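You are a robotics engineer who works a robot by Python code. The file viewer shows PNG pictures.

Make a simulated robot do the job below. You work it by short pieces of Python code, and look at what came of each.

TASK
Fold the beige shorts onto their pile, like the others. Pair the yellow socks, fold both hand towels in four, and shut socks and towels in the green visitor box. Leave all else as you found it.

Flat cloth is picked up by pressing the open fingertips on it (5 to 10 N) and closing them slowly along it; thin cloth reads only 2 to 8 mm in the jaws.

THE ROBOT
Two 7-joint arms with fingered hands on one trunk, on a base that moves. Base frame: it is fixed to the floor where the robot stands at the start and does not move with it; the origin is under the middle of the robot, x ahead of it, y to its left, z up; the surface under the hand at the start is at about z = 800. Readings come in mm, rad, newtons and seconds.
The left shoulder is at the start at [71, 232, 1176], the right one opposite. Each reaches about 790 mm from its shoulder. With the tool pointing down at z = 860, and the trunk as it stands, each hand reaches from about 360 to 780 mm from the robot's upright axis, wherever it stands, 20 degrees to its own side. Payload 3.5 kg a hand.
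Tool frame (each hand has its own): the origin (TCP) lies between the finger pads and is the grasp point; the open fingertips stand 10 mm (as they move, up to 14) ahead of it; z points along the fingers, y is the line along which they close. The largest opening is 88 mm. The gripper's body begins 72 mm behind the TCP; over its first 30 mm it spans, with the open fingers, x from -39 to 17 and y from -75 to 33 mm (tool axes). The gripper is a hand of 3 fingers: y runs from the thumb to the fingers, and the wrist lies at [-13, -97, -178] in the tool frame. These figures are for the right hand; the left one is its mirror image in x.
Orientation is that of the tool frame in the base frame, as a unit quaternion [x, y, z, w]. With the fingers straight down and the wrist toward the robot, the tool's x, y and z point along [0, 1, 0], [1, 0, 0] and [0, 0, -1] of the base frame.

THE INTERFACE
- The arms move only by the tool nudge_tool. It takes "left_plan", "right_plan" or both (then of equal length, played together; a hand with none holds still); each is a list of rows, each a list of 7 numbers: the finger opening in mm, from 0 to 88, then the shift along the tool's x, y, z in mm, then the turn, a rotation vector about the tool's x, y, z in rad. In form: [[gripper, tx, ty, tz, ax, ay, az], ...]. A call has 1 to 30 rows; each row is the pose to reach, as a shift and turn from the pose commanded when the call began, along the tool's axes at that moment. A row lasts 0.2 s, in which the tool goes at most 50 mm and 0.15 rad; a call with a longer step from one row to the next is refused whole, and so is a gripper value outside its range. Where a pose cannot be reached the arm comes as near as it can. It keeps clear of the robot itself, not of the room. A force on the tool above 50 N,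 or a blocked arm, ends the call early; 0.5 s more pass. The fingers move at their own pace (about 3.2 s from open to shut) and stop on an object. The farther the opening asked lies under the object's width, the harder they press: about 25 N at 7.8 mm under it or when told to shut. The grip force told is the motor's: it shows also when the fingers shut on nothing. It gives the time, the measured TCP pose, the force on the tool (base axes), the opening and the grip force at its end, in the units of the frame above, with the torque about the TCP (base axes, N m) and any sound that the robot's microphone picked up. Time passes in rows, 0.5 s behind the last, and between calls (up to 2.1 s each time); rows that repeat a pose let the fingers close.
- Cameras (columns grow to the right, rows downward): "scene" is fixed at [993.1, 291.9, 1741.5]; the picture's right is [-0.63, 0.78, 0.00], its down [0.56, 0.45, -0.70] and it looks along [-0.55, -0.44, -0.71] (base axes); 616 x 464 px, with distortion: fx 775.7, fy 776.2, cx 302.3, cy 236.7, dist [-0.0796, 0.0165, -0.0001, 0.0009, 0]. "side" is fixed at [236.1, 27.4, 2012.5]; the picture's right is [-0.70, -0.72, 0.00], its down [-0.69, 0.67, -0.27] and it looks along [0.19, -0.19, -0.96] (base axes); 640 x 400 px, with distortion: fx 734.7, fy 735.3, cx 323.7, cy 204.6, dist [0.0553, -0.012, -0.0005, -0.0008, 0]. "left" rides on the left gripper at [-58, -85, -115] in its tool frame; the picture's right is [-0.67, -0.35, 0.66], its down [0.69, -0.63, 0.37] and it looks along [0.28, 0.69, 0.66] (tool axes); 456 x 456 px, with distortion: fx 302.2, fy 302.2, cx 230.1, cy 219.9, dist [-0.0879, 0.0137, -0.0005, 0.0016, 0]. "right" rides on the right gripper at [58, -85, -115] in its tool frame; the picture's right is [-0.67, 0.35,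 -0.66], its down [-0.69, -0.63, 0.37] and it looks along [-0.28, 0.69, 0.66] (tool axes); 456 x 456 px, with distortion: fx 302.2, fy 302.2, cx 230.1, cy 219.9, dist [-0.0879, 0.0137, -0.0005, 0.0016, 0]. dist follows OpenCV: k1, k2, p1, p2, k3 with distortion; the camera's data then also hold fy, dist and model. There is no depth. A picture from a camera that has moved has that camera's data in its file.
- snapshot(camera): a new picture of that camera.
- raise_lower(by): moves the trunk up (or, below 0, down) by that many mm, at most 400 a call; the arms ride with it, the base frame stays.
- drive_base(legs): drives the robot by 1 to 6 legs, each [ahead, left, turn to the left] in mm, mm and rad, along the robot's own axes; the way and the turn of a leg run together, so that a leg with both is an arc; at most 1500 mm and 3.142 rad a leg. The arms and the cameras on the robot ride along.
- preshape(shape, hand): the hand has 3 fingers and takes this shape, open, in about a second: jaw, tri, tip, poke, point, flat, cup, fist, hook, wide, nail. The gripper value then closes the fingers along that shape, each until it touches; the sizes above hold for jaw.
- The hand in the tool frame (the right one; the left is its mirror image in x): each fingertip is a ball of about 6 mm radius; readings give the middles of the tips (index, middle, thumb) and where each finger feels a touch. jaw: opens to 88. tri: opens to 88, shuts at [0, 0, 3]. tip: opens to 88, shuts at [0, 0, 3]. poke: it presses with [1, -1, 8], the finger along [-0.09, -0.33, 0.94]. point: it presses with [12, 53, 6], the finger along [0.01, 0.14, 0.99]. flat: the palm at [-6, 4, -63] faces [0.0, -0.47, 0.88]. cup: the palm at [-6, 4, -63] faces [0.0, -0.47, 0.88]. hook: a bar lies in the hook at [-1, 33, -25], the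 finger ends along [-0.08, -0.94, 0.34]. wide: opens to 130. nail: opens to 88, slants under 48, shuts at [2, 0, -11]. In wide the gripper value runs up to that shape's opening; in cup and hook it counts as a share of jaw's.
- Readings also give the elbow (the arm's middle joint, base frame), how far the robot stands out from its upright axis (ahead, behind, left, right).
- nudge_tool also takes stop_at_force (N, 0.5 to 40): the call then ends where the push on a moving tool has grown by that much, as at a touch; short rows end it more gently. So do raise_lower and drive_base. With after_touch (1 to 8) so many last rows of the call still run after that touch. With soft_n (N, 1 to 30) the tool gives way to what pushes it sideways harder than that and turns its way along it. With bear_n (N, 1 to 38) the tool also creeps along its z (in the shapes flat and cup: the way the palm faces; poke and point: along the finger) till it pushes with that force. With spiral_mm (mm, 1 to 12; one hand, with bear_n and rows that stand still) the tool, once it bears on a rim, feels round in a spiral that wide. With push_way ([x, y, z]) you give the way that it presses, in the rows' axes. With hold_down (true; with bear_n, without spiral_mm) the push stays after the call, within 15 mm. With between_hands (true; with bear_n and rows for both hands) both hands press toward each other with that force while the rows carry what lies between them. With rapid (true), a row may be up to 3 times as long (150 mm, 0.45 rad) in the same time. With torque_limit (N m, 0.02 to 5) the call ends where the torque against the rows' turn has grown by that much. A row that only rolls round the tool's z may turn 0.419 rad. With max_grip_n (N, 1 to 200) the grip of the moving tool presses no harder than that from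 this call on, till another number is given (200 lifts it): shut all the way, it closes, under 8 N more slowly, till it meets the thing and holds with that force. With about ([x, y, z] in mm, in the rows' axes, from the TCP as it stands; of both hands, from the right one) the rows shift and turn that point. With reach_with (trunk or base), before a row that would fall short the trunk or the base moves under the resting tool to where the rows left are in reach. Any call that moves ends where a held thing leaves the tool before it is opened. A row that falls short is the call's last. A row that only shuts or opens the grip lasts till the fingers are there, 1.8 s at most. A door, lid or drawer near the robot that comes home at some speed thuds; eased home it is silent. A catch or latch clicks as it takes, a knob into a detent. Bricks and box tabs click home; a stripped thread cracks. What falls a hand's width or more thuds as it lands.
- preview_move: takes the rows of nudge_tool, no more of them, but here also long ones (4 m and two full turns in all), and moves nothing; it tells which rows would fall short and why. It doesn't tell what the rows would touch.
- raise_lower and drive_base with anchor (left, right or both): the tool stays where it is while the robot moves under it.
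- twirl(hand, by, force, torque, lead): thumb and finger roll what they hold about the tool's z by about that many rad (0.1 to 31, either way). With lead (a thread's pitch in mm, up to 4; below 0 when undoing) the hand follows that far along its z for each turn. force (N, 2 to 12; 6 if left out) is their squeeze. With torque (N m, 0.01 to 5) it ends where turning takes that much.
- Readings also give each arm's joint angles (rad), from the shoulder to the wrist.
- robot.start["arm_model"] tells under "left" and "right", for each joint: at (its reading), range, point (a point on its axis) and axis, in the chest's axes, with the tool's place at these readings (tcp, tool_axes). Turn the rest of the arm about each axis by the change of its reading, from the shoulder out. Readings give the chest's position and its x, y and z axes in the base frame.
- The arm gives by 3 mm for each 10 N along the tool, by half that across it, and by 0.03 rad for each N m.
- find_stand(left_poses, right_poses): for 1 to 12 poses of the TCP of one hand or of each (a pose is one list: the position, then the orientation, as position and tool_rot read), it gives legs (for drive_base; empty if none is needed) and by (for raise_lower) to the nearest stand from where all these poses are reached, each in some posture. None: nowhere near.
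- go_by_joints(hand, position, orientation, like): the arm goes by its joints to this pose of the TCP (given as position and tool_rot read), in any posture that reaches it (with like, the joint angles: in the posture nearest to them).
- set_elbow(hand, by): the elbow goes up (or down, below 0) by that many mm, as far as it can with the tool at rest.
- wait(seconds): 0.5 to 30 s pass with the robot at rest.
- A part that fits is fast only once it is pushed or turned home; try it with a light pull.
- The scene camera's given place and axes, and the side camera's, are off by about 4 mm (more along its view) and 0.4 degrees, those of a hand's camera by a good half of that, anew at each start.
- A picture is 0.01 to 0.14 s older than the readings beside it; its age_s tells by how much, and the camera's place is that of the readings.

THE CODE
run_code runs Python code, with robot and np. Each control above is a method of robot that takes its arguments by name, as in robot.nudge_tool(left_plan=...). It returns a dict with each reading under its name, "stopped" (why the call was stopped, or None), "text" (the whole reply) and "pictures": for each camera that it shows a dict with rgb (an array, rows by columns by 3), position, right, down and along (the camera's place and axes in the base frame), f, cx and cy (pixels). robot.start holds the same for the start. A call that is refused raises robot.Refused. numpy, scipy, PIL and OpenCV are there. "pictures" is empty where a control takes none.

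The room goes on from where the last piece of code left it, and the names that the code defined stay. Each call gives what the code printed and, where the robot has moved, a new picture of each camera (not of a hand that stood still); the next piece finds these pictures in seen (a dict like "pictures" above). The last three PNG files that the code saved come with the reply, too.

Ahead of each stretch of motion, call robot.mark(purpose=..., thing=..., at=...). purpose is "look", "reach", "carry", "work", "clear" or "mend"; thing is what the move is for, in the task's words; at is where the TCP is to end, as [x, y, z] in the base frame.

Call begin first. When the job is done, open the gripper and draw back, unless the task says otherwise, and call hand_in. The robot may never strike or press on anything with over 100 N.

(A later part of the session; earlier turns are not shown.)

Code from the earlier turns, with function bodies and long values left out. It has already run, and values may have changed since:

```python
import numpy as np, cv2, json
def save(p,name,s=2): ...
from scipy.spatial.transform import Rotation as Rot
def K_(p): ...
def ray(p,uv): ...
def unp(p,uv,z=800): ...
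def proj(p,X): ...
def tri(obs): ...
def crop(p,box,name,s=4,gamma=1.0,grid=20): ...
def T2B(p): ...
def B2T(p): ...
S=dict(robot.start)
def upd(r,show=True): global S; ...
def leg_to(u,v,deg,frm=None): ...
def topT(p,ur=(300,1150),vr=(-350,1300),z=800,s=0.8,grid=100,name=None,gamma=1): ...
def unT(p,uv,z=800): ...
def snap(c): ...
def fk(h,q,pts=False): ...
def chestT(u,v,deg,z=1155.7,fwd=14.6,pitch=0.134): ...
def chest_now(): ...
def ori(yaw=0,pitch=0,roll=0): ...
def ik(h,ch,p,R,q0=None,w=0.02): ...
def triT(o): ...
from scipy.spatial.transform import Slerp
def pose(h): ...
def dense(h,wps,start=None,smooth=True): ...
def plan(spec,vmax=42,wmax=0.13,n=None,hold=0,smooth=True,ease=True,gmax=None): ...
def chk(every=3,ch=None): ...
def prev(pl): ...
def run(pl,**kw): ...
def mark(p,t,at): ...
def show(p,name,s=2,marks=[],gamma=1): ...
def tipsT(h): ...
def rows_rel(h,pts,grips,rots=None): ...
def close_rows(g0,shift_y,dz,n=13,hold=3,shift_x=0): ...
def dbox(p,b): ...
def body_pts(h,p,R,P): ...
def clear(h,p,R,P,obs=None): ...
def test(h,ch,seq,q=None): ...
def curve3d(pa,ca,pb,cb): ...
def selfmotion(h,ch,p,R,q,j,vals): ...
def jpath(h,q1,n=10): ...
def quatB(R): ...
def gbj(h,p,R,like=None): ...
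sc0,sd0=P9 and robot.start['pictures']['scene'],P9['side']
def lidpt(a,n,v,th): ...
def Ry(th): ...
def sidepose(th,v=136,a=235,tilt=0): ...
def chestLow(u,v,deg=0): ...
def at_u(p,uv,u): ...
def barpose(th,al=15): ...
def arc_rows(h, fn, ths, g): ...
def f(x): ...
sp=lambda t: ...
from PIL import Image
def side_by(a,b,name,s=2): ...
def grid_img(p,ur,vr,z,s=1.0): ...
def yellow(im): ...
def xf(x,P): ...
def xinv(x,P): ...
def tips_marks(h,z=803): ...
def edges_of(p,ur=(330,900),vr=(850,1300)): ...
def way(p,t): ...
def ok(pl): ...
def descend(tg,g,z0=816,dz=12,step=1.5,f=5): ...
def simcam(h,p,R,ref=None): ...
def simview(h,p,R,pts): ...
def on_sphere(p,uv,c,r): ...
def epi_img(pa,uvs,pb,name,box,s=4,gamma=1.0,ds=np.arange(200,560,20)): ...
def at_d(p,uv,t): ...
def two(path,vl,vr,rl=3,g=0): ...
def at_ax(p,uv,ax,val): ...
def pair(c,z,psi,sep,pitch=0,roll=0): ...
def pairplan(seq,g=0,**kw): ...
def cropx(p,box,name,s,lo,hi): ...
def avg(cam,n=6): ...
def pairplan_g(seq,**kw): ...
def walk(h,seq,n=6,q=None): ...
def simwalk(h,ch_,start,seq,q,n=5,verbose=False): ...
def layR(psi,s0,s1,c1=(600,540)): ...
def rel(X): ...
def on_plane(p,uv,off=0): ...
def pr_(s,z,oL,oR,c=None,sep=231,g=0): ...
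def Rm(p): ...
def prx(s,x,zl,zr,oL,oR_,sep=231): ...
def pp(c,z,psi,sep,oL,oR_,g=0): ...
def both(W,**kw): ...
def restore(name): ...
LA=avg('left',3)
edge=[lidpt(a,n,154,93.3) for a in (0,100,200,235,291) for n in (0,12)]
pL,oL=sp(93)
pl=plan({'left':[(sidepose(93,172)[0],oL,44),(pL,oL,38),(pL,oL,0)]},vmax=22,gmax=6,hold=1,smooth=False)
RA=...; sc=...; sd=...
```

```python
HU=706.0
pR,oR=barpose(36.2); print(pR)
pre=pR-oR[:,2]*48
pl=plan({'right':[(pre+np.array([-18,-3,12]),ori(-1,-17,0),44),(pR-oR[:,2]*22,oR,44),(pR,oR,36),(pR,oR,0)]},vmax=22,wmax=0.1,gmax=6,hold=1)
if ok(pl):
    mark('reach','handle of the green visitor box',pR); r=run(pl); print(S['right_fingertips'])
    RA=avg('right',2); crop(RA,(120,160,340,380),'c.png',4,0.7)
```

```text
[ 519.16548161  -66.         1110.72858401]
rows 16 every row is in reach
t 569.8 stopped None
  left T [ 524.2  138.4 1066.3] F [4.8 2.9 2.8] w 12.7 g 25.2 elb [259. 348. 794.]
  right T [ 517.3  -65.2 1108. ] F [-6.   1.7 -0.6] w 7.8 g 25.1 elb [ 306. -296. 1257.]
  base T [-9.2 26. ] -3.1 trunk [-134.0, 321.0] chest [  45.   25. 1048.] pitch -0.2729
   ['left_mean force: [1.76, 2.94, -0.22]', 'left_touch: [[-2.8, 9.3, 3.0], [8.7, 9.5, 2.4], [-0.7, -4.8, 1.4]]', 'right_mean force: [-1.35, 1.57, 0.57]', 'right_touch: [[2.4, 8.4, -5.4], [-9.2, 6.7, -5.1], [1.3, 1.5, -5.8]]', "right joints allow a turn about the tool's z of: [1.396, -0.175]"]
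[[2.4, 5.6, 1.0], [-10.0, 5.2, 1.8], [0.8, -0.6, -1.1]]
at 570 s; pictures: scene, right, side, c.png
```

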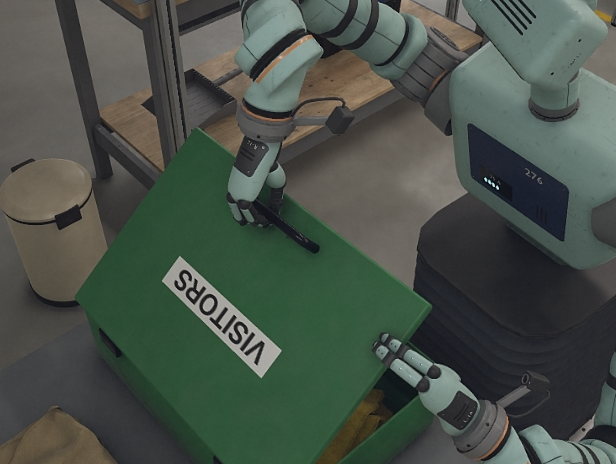

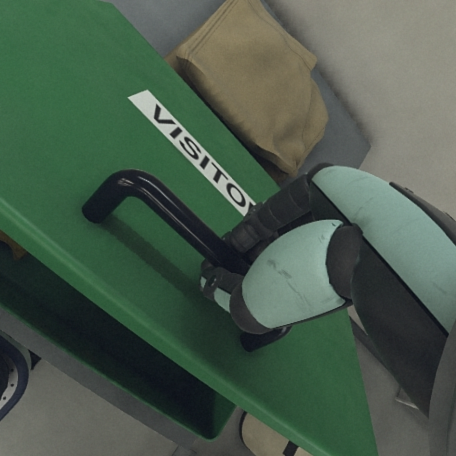

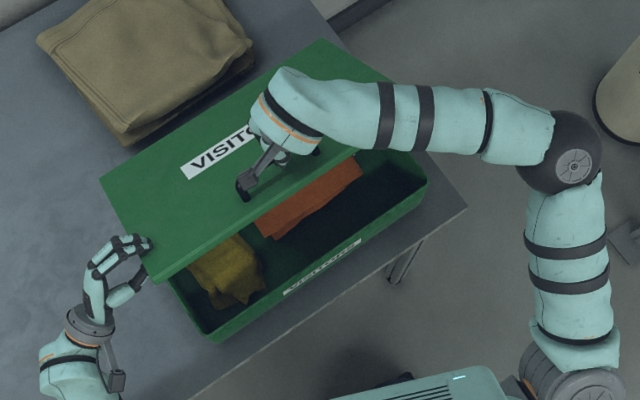

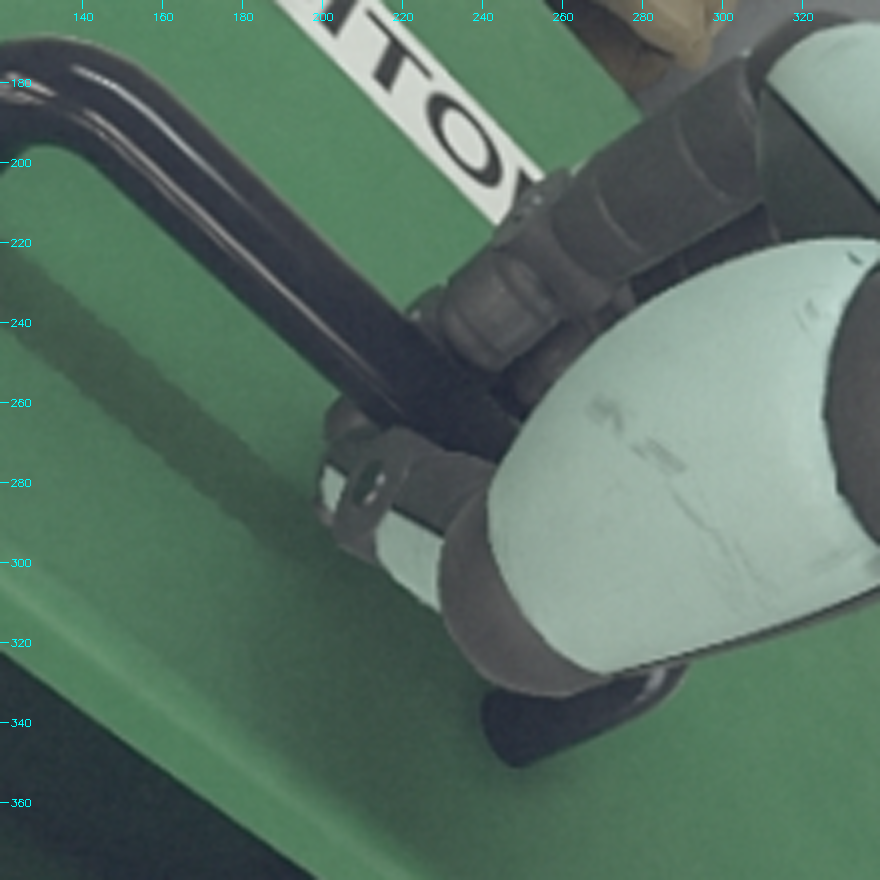

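```python
pl0,Rl0=pose('left')
pL,oL=sp(36.5)
wl=[(pL,oL,32),(sidepose(36.5,160)[0],oL,42),(sidepose(36.5,200)[0]+np.array([0,0,5]),oL,48),((505,262,1090),Slerp([0,1],Rot.from_matrix([oL,ori(0,0,-45)]))(0.45).as_matrix(),56),((490,300,1110),Slerp([0,1],Rot.from_matrix([oL,ori(0,0,-45)]))(0.8).as_matrix(),60)]
plL=plan({'left':wl},vmax=26,wmax=0.11,gmax=6,n=21)
tr=plan.traj['left'][0]; n=len(tr); k0=int(np.argmax(tr[:,1]>180)); print(n,k0,tr[:,1].round())
m=n-k0-1
f=np.linspace(0,1,m+1); f=f*f*(3-2*f)
ths=[36.2]+[36.2]*(k0+1)+list(36.2+(2.5-36.2)*f[1:])
rowsR=arc_rows('right',barpose,ths,0); print(np.round(ths,1))
pl={'left_plan':plL['left_plan'],'right_plan':rowsR}
g_=ok(pl); chk(4)
```

```text
21 9 [138. 138. 137. 137. 137. 137. 137. 148. 166. 192. 209. 223. 234. 244.
 254. 264. 274. 283. 292. 298. 300.]
[36.2 36.2 36.2 36.2 36.2 36.2 36.2 36.2 36.2 36.2 36.2 35.4 33.3 30.
 26.1 21.6 17.1 12.6  8.7  5.4  3.3  2.5]
rows 21 every row is in reach
left 0 [ 524.  138. 1066.] err 0.0 [ 0.68  0.39  0.21  1.95  2.19 -0.91  0.06] el [260. 348. 793.] wr [476. 315. 979.]
left 4 [ 521.  137. 1065.] err 0.0 [ 0.67  0.39  0.2   1.96  2.18 -0.91  0.07] el [258. 350. 792.] wr [473. 315. 979.]
left 8 [ 521.  166. 1066.] err 0.0 [ 0.65  0.44  0.26  1.94  2.27 -0.97  0.07] el [254. 365. 796.] wr [473. 344. 980.]
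left 12 [ 515.  234. 1079.] err 0.0 [ 0.56  0.77  0.35  1.98  2.25 -0.94  0.39] el [230. 457. 843.] wr [ 441.  418. 1034.]
left 16 [ 501.  274. 1095.] err 0.0 [ 0.43  1.22  0.44  2.02  2.22 -0.97  0.82] el [191. 537. 946.] wr [ 401.  449. 1120.]
left 20 [ 490.  300. 1110.] err 0.0 [ 0.33  1.5   0.54  1.95  2.33 -1.15  1.06] el [ 170.  558. 1028.] wr [ 386.  456. 1188.]
at 570 s; pictures: scene, side
```

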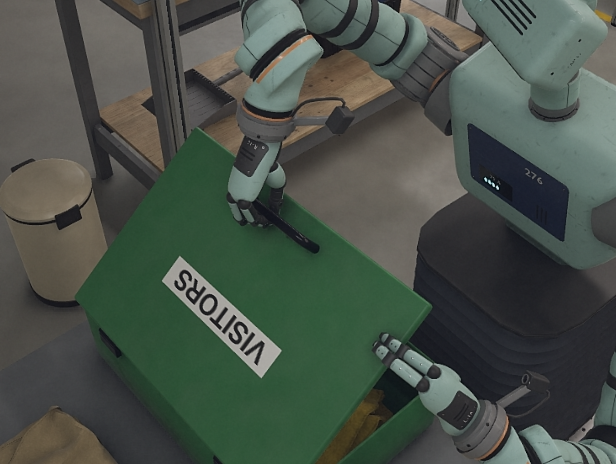

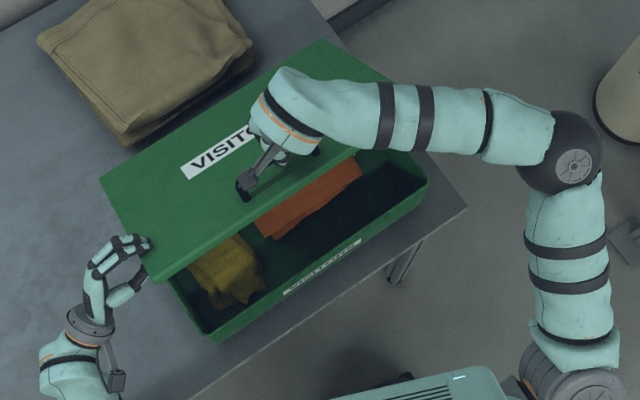

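```python
mark('work','lid of the green visitor box (shut it)',barpose(0)[0]); r=run(pl)
print(r['text'][-300:] if 'sound' in r['text'] else '')
sc=avg('scene',2); crop(sc,(160,150,480,464),'a.png',3,0.7)
print(pose('right')[0],barpose(2.5)[0],S['right_fingertips'])
```

```text
t 574.5 stopped None
  left T [ 491.4  297.7 1108.7] F [-0.4 -0.3 -2.5] w 59.7 g 0.0 elb [ 167.  556. 1030.]
  right T [446.  -67.1 972.8] F [10.  -3.5  0.9] w 1.9 g 25.2 elb [ 299. -350. 1231.]
  base T [-9.1 25.9] -3.1 trunk [-134.0, 321.0] chest [  46.   24. 1048.] pitch -0.2733
   ['right_touch: [[7.8, 13.1, -10.9], [-8.8, 12.5, -10.0], [0.8, 3.0, -4.4]]', "left joints allow a turn about the tool's z of: [1.222, -1.396]", "right joints allow a turn about the tool's z of: [5.411, -1.047]"]

[446.02287022 -67.06123499 972.8       ] [445.12595138 -66.         975.13097241] [[6.0, 7.2, 3.2], [-8.8, 2.4, 1.2], [1.1, 2.9, -1.3]]
at 575 s; pictures: scene, right, left, side, a.png
```

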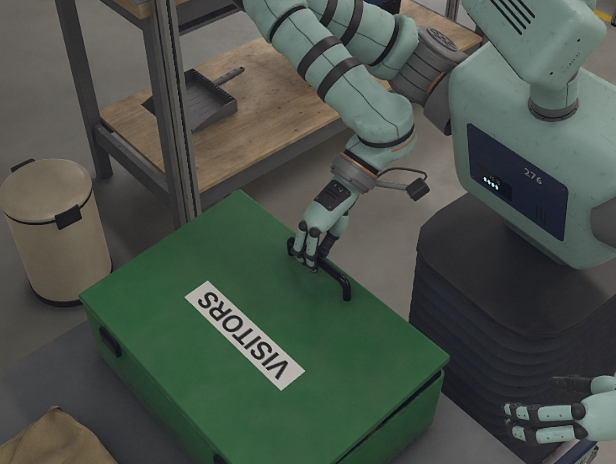

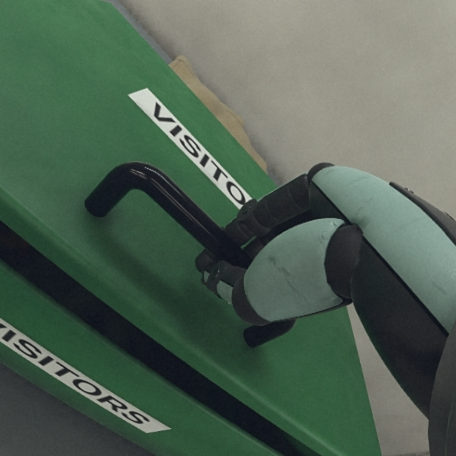

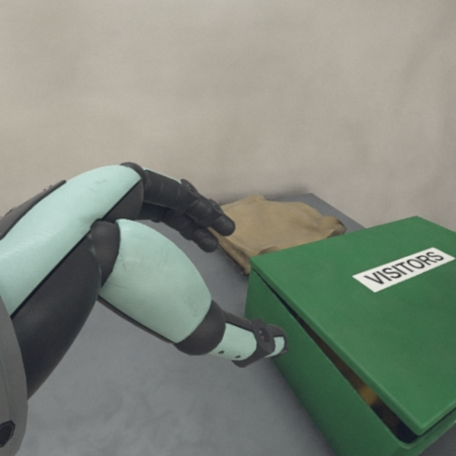

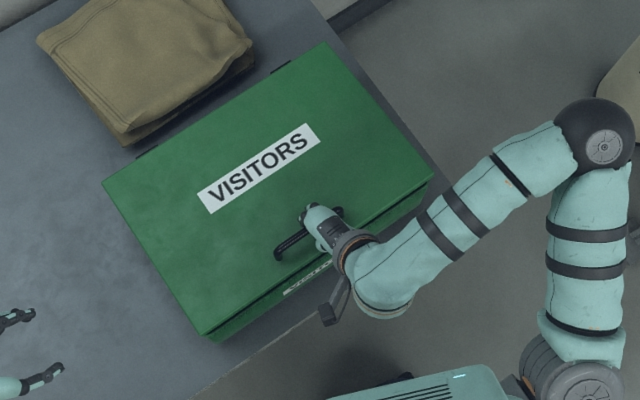

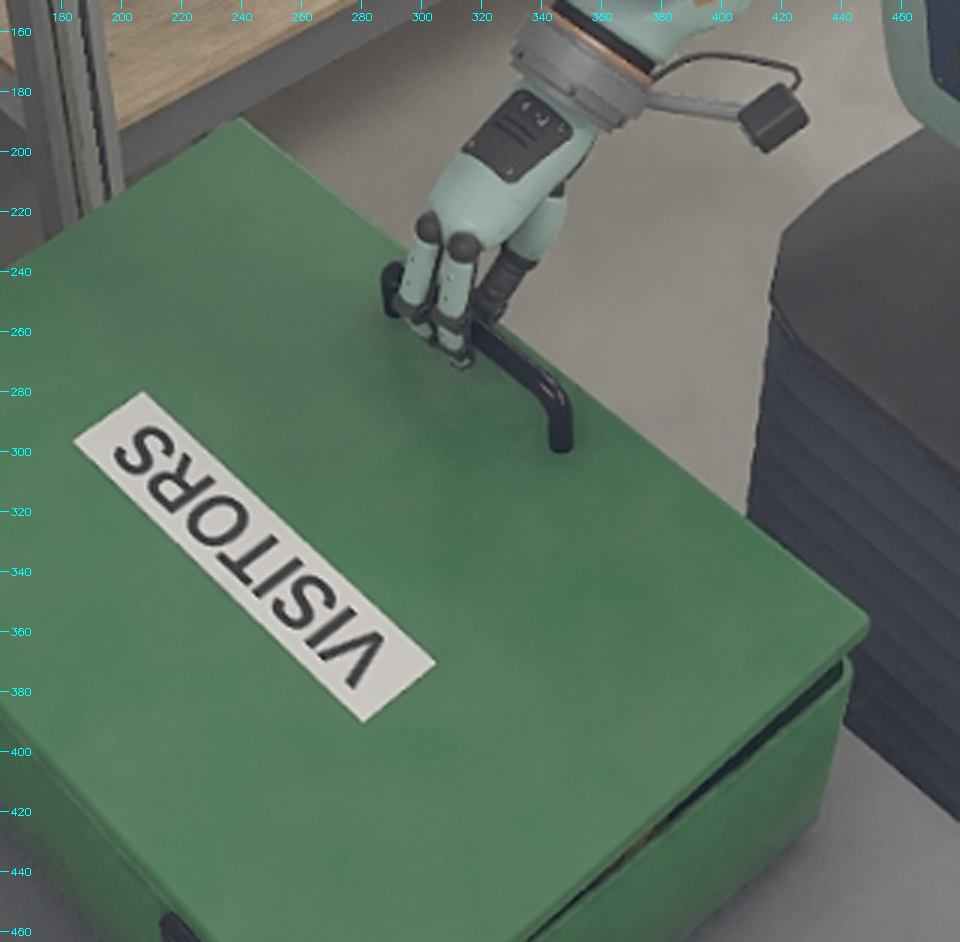

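```python
p,R=pose('right')
dzs=[2.5,5.5,8.5,11,13,15,16.5,18,19.5,21,22.5,24]
pts=[p+np.array([min(2.0,0.7*(i+1)),0.3,-d]) for i,d in enumerate(dzs)]
r=run({'right_plan':rows_rel('right',pts,[0]*len(pts))},stop_at_force=9)
print(r['text'][:200]); print([k for k in r if 'sound' in k.lower()], [r[k] for k in r if 'sound' in k.lower()])
sc=avg('scene',2); crop(sc,(160,150,480,464),'a.png',3,0.7); LA=avg('left',3); crop(LA,(230,200,456,456),'l.png',4,0.7)
```

```text
t 577.3 stopped None
  left T [ 489.4  298.7 1109.2] F [-0.5 -0.2 -2.3] w 59.7 g 0.1 elb [ 167.  556. 1030.]
  right T [445.6 -65.4 951.6] F [-4.4  0.6  0.9] w 1.2 g 25.3 elb [ 310. -343. 1221.]
  base T [-9.2 26. ] -3.1 trunk [-134.0, 321.0] chest [  42.   25. 1048.] pitch -0.2702
   ['right_touch: [[8.1, 9.9, -14.9], -, [0.7, -0.8, -17.0]]', "right joints allow a turn about the tool's z of: [5.411, -1.047]"]
t: 577.3
left_position: [533.1, 211.0, 1109.2]
left_tool_rot: [0.725, 0.52, -0.298, 0.338]
left_wrist_force: [-0.5, -0.1, -2.3]
left_moment: [-0.34, -0.42, 0.05]
left_width: 59.7
left_gripper_force: 0
[] []
at 577 s; pictures: scene, right, side, a.png, l.png
```

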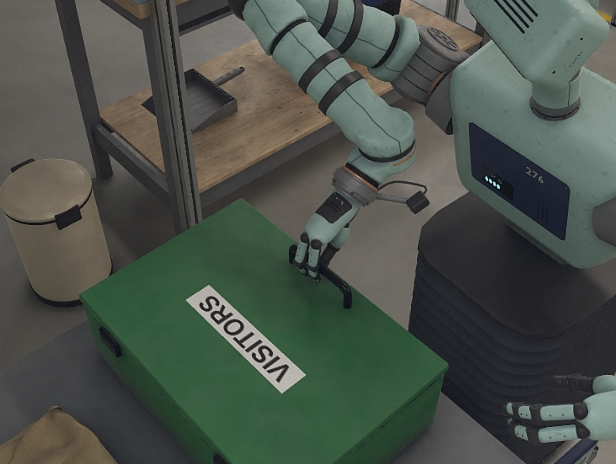

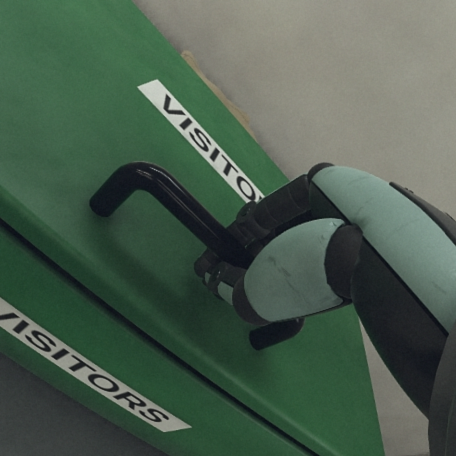

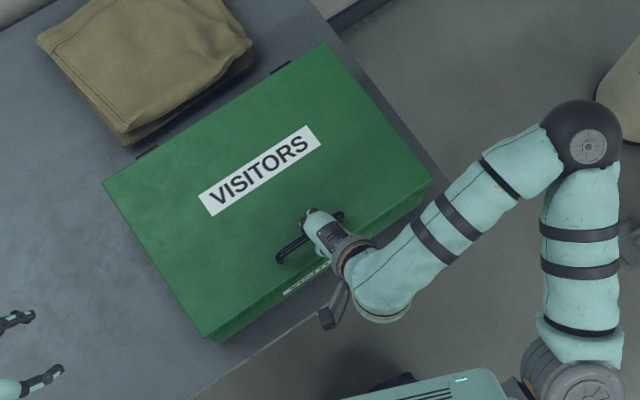

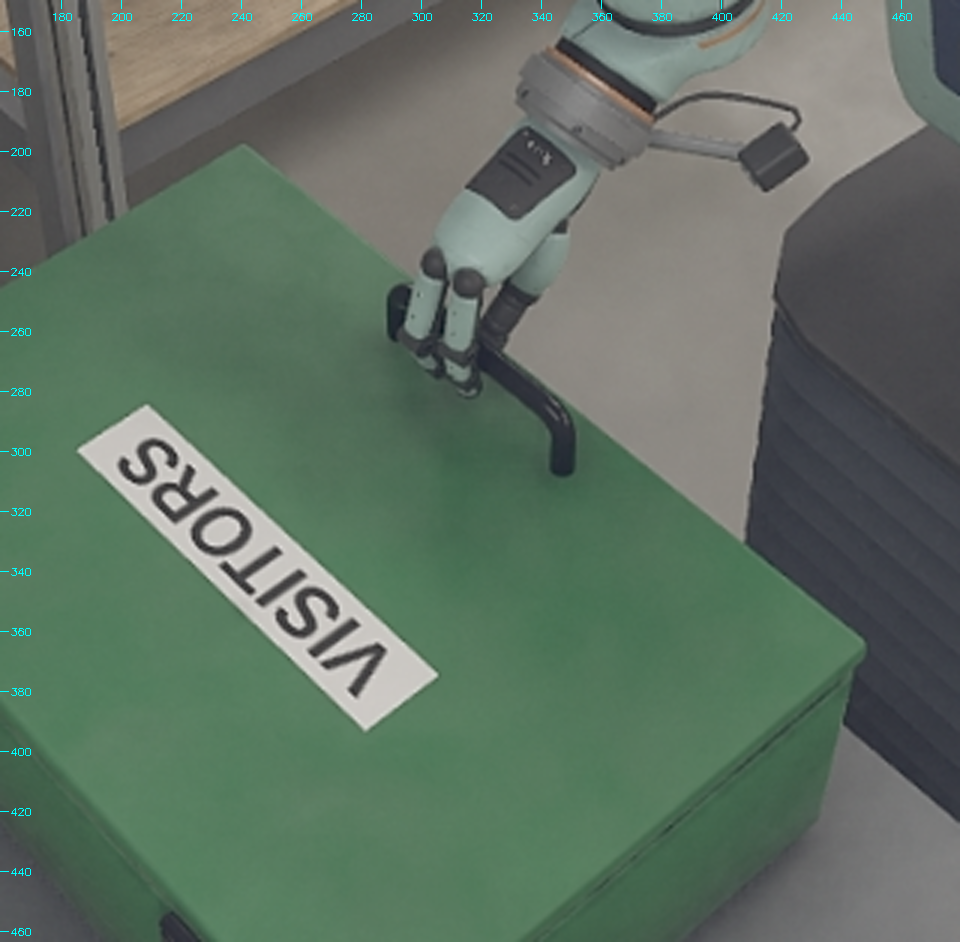

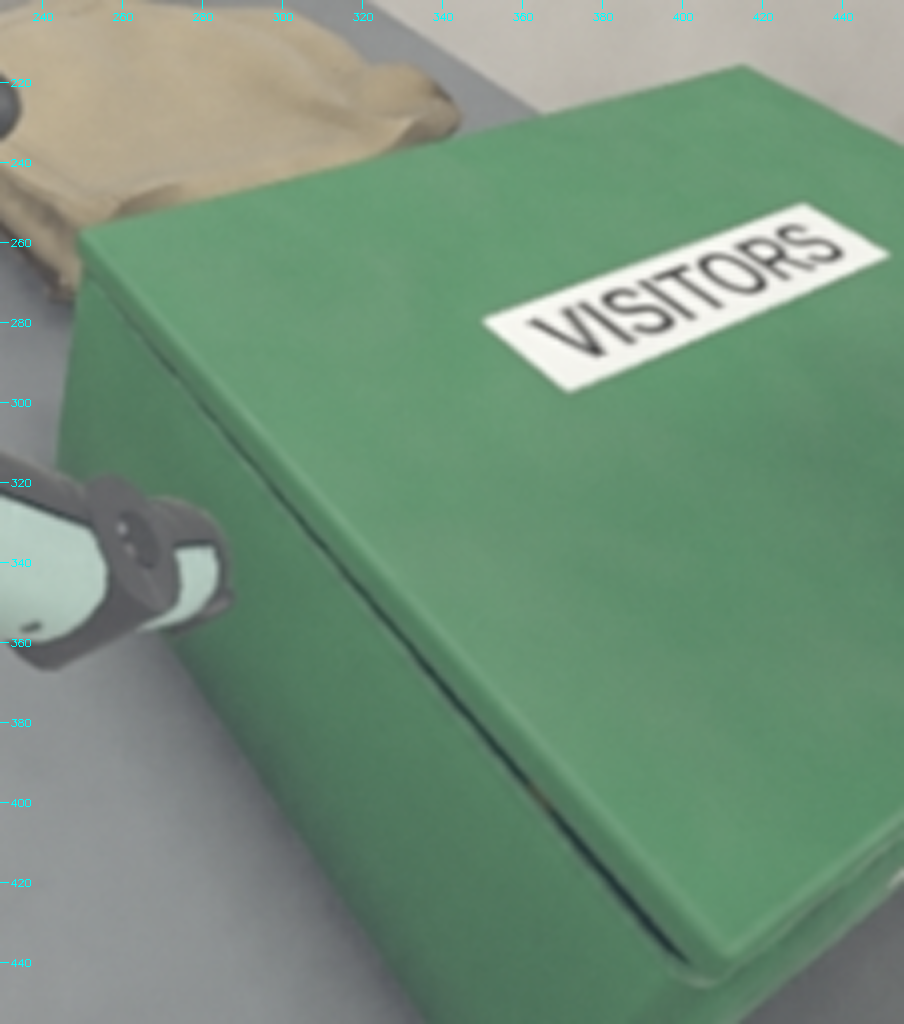

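```python
p,R=pose('right')
pts=[p+np.array([-0.15*d,0,-d]) for d in (1.5,3,4.5,6,7.5)]
r=run({'right_plan':rows_rel('right',pts,[0]*len(pts))},stop_at_force=7)
LA=avg('left',3); crop(LA,(230,200,456,456),'l.png',4,0.7)
```

```text
t 578.8 stopped None
  left T [ 490.   298.7 1109. ] F [-0.6 -0.2 -2.2] w 59.7 g 0.1 elb [ 167.  556. 1030.]
  right T [445.5 -64.9 943.1] F [-2.6  1.4  1.2] w 1.1 g 24.6 elb [ 315. -340. 1217.]
  base T [-9.2 26. ] -3.1 trunk [-134.0, 321.0] chest [  43.   25. 1048.] pitch -0.2709
   ['right_touch: [-, -, [-0.1, -1.7, -19.3]]', "right joints allow a turn about the tool's z of: [5.411, -1.047]"]
at 579 s; pictures: scene, right, side, l.png
```

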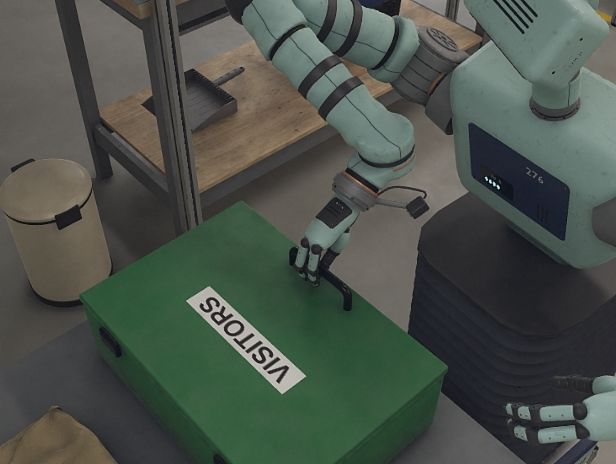

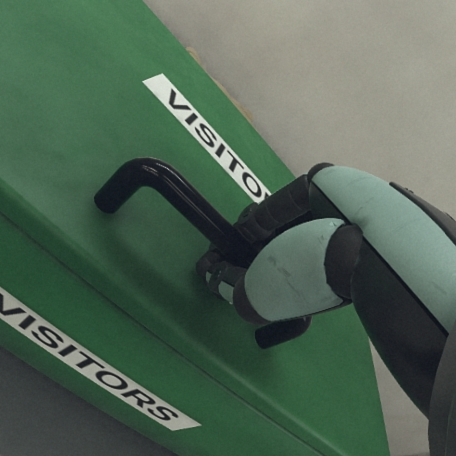

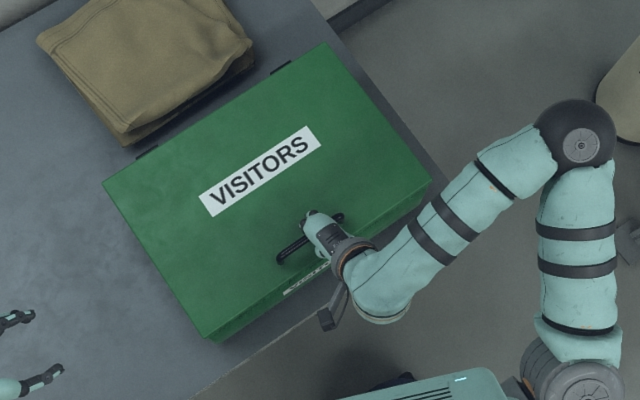

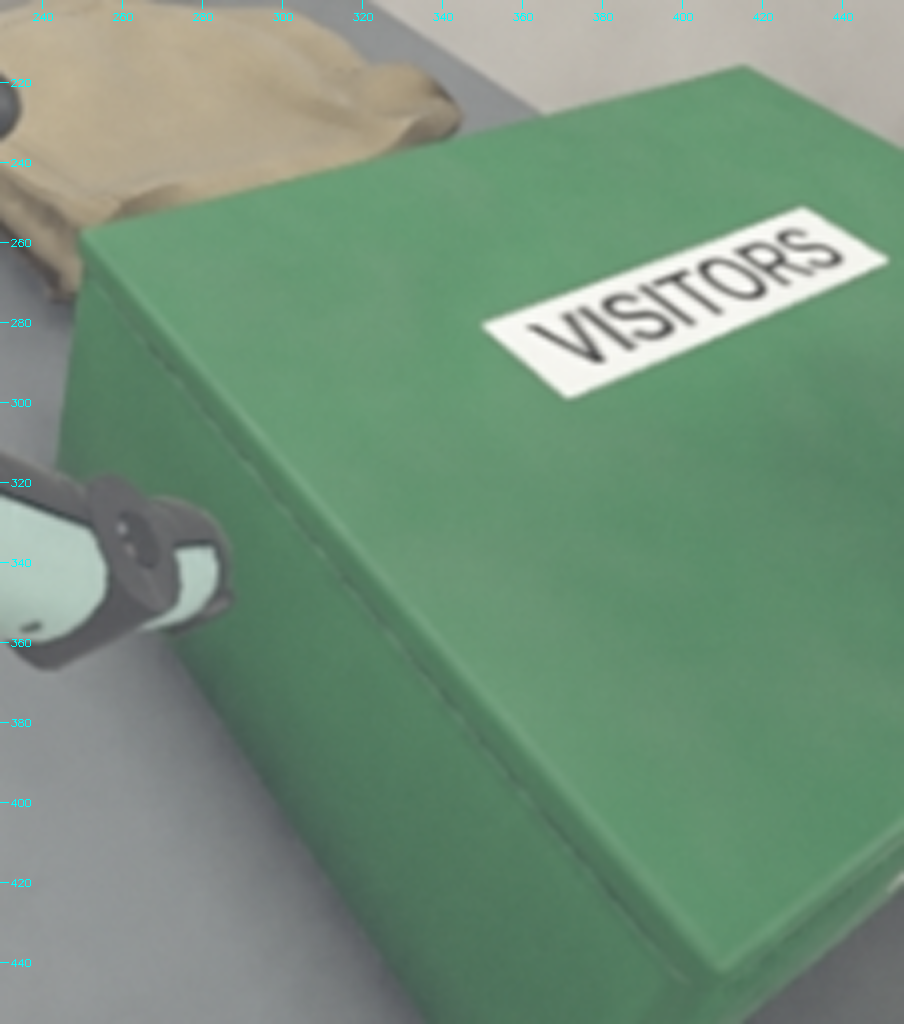

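```python
p,R=pose('right')
wr=[(p+np.array([0,0,4]),R,16),(p-R[:,2]*8,R,36),(p-R[:,2]*50,R,46),((400,-150,1085),ori(0,8),60)]
pl=plan({'right':wr},vmax=32,gmax=5)
if ok(pl):
    mark('clear','green visitor box',(400,-150,1085)); r=run(pl)
    sc=avg('scene',6); sd=avg('side',6)
    A=np.concatenate([np.asarray(sd0['rgb'],float),sd['rgb']],0); Image.fromarray(cv2.resize((255*(A/255)**0.8).astype(np.uint8),None,fx=1.6,fy=1.6,interpolation=cv2.INTER_CUBIC)).save('sdcmp.png')
    A=np.concatenate([np.asarray(sc0['rgb'],float),sc['rgb']],0); Image.fromarray(cv2.resize((255*(A/255)**0.8).astype(np.uint8),None,fx=1.4,fy=1.4,interpolation=cv2.INTER_CUBIC)).save('sccmp.png')
    RA=avg('right',3); show(RA,'c.png',2,gamma=0.8)
```

```text
rows 16 every row is in reach
t 583.1 stopped None
  left T [ 489.9  298.3 1109.1] F [-0.7 -0.3 -2.2] w 59.7 g 0.0 elb [ 167.  556. 1030.]
  right T [ 400.  -150.8 1085.6] F [ 0.1  0.7 -0.3] w 59.5 g 0.1 elb [ 190. -439. 1235.]
  base T [-9.2 26. ] -3.1 trunk [-134.0, 321.0] chest [  43.   25. 1048.] pitch -0.2706
   ["right joints allow a turn about the tool's z of: [5.934, -0.698]"]
at 583 s; pictures: scene, right, side, sdcmp.png, sccmp.png, c.png
```

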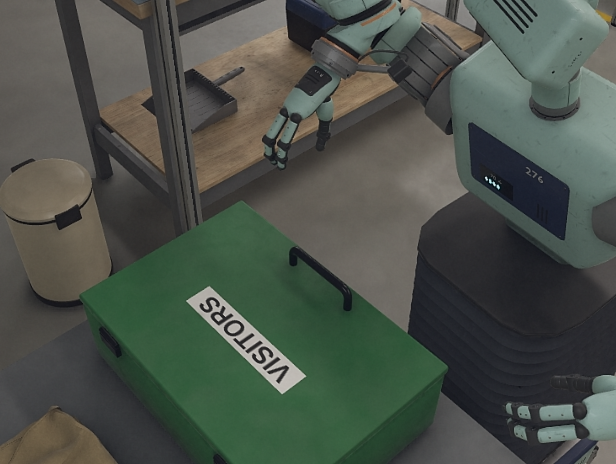

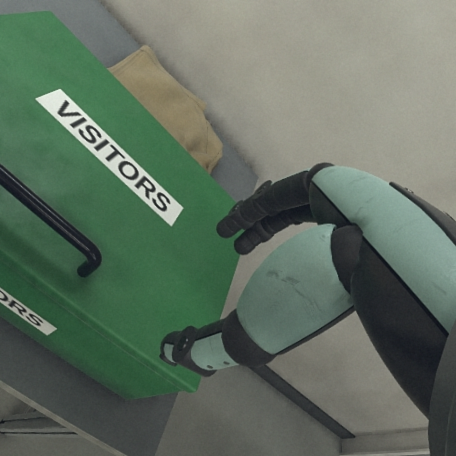

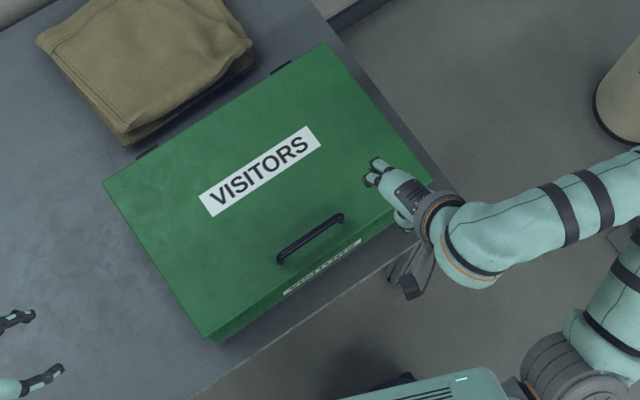

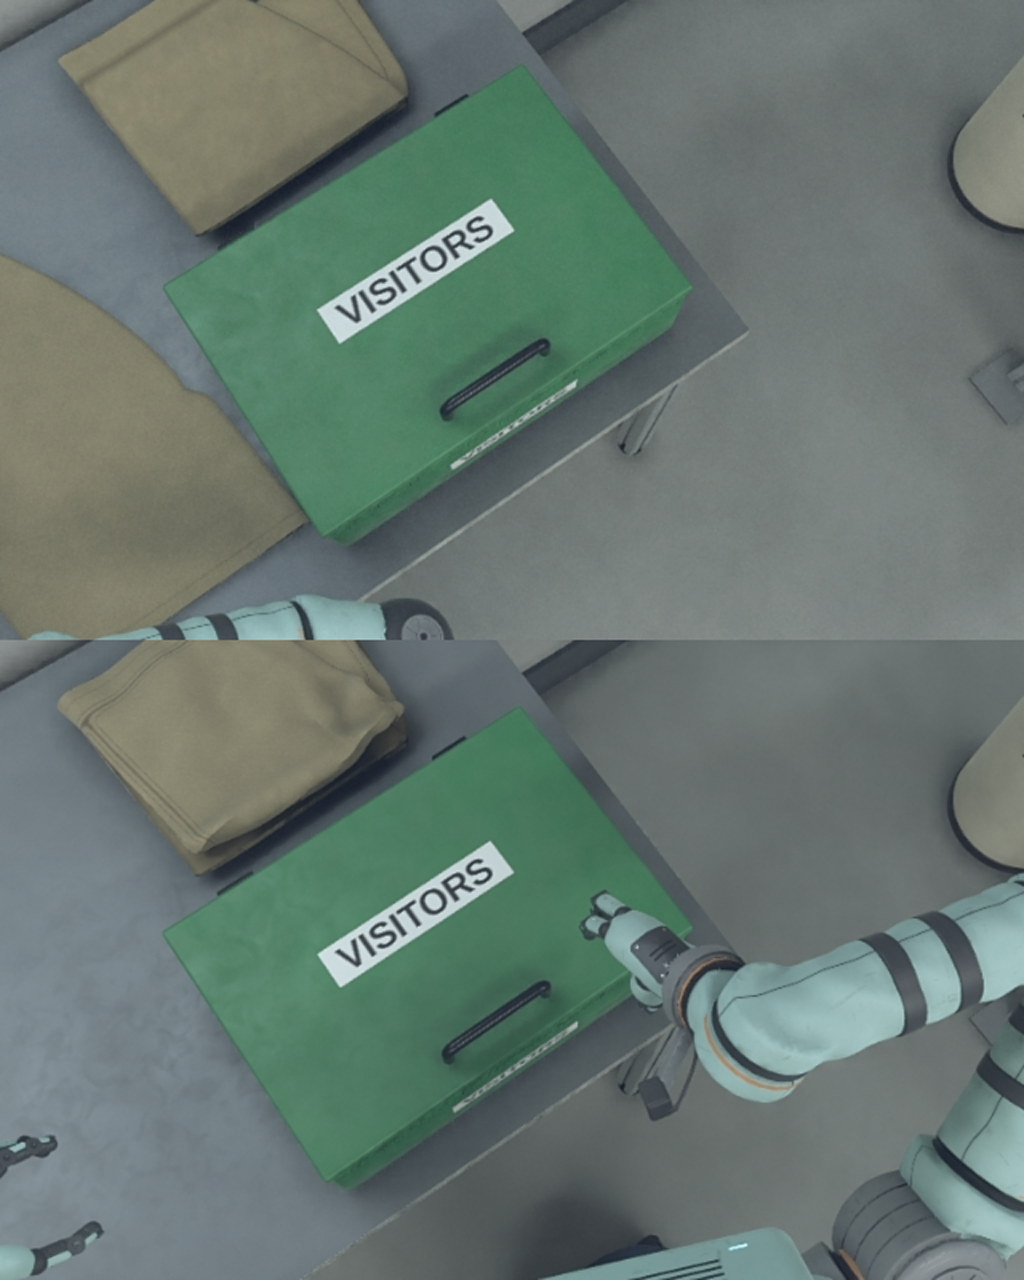

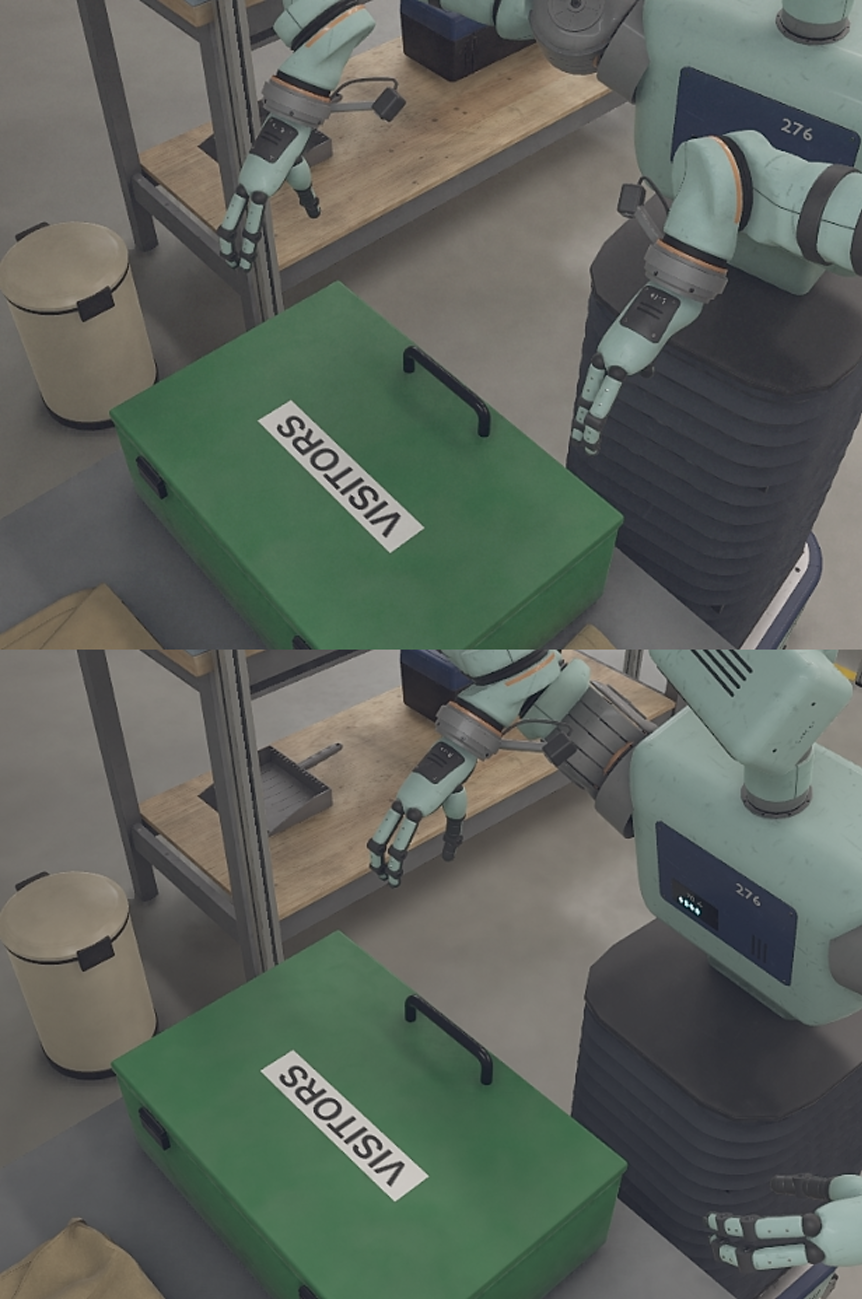

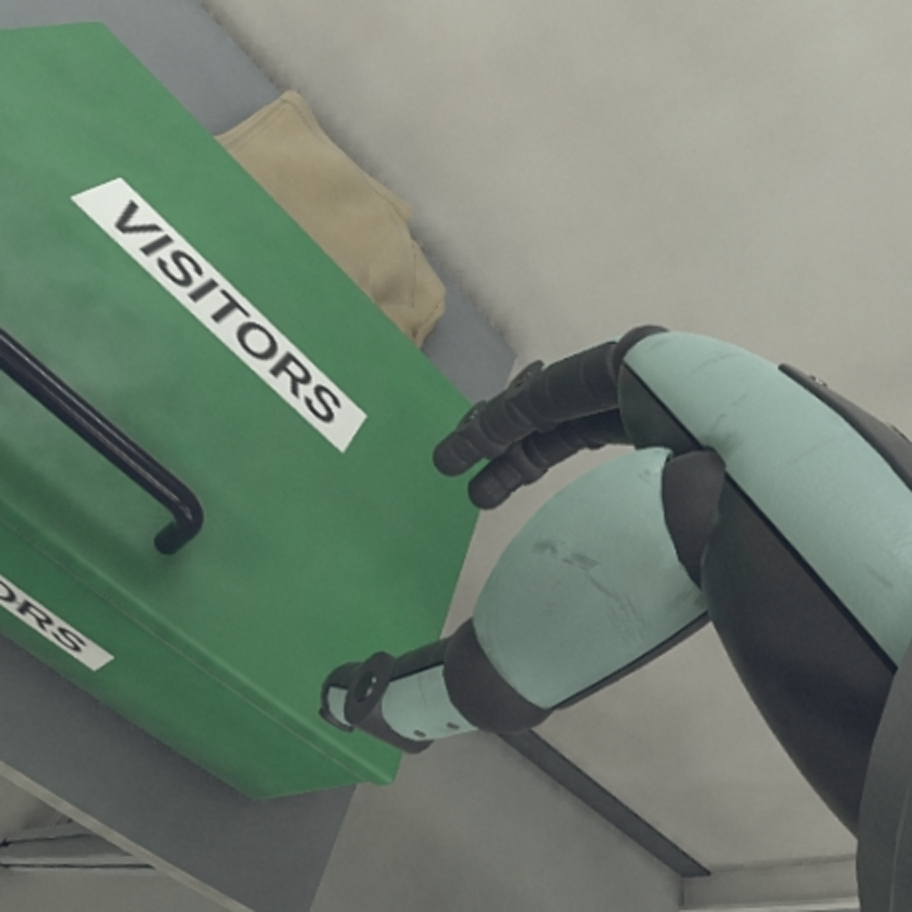

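Request:
hand_in()

```text
Handed in.
```

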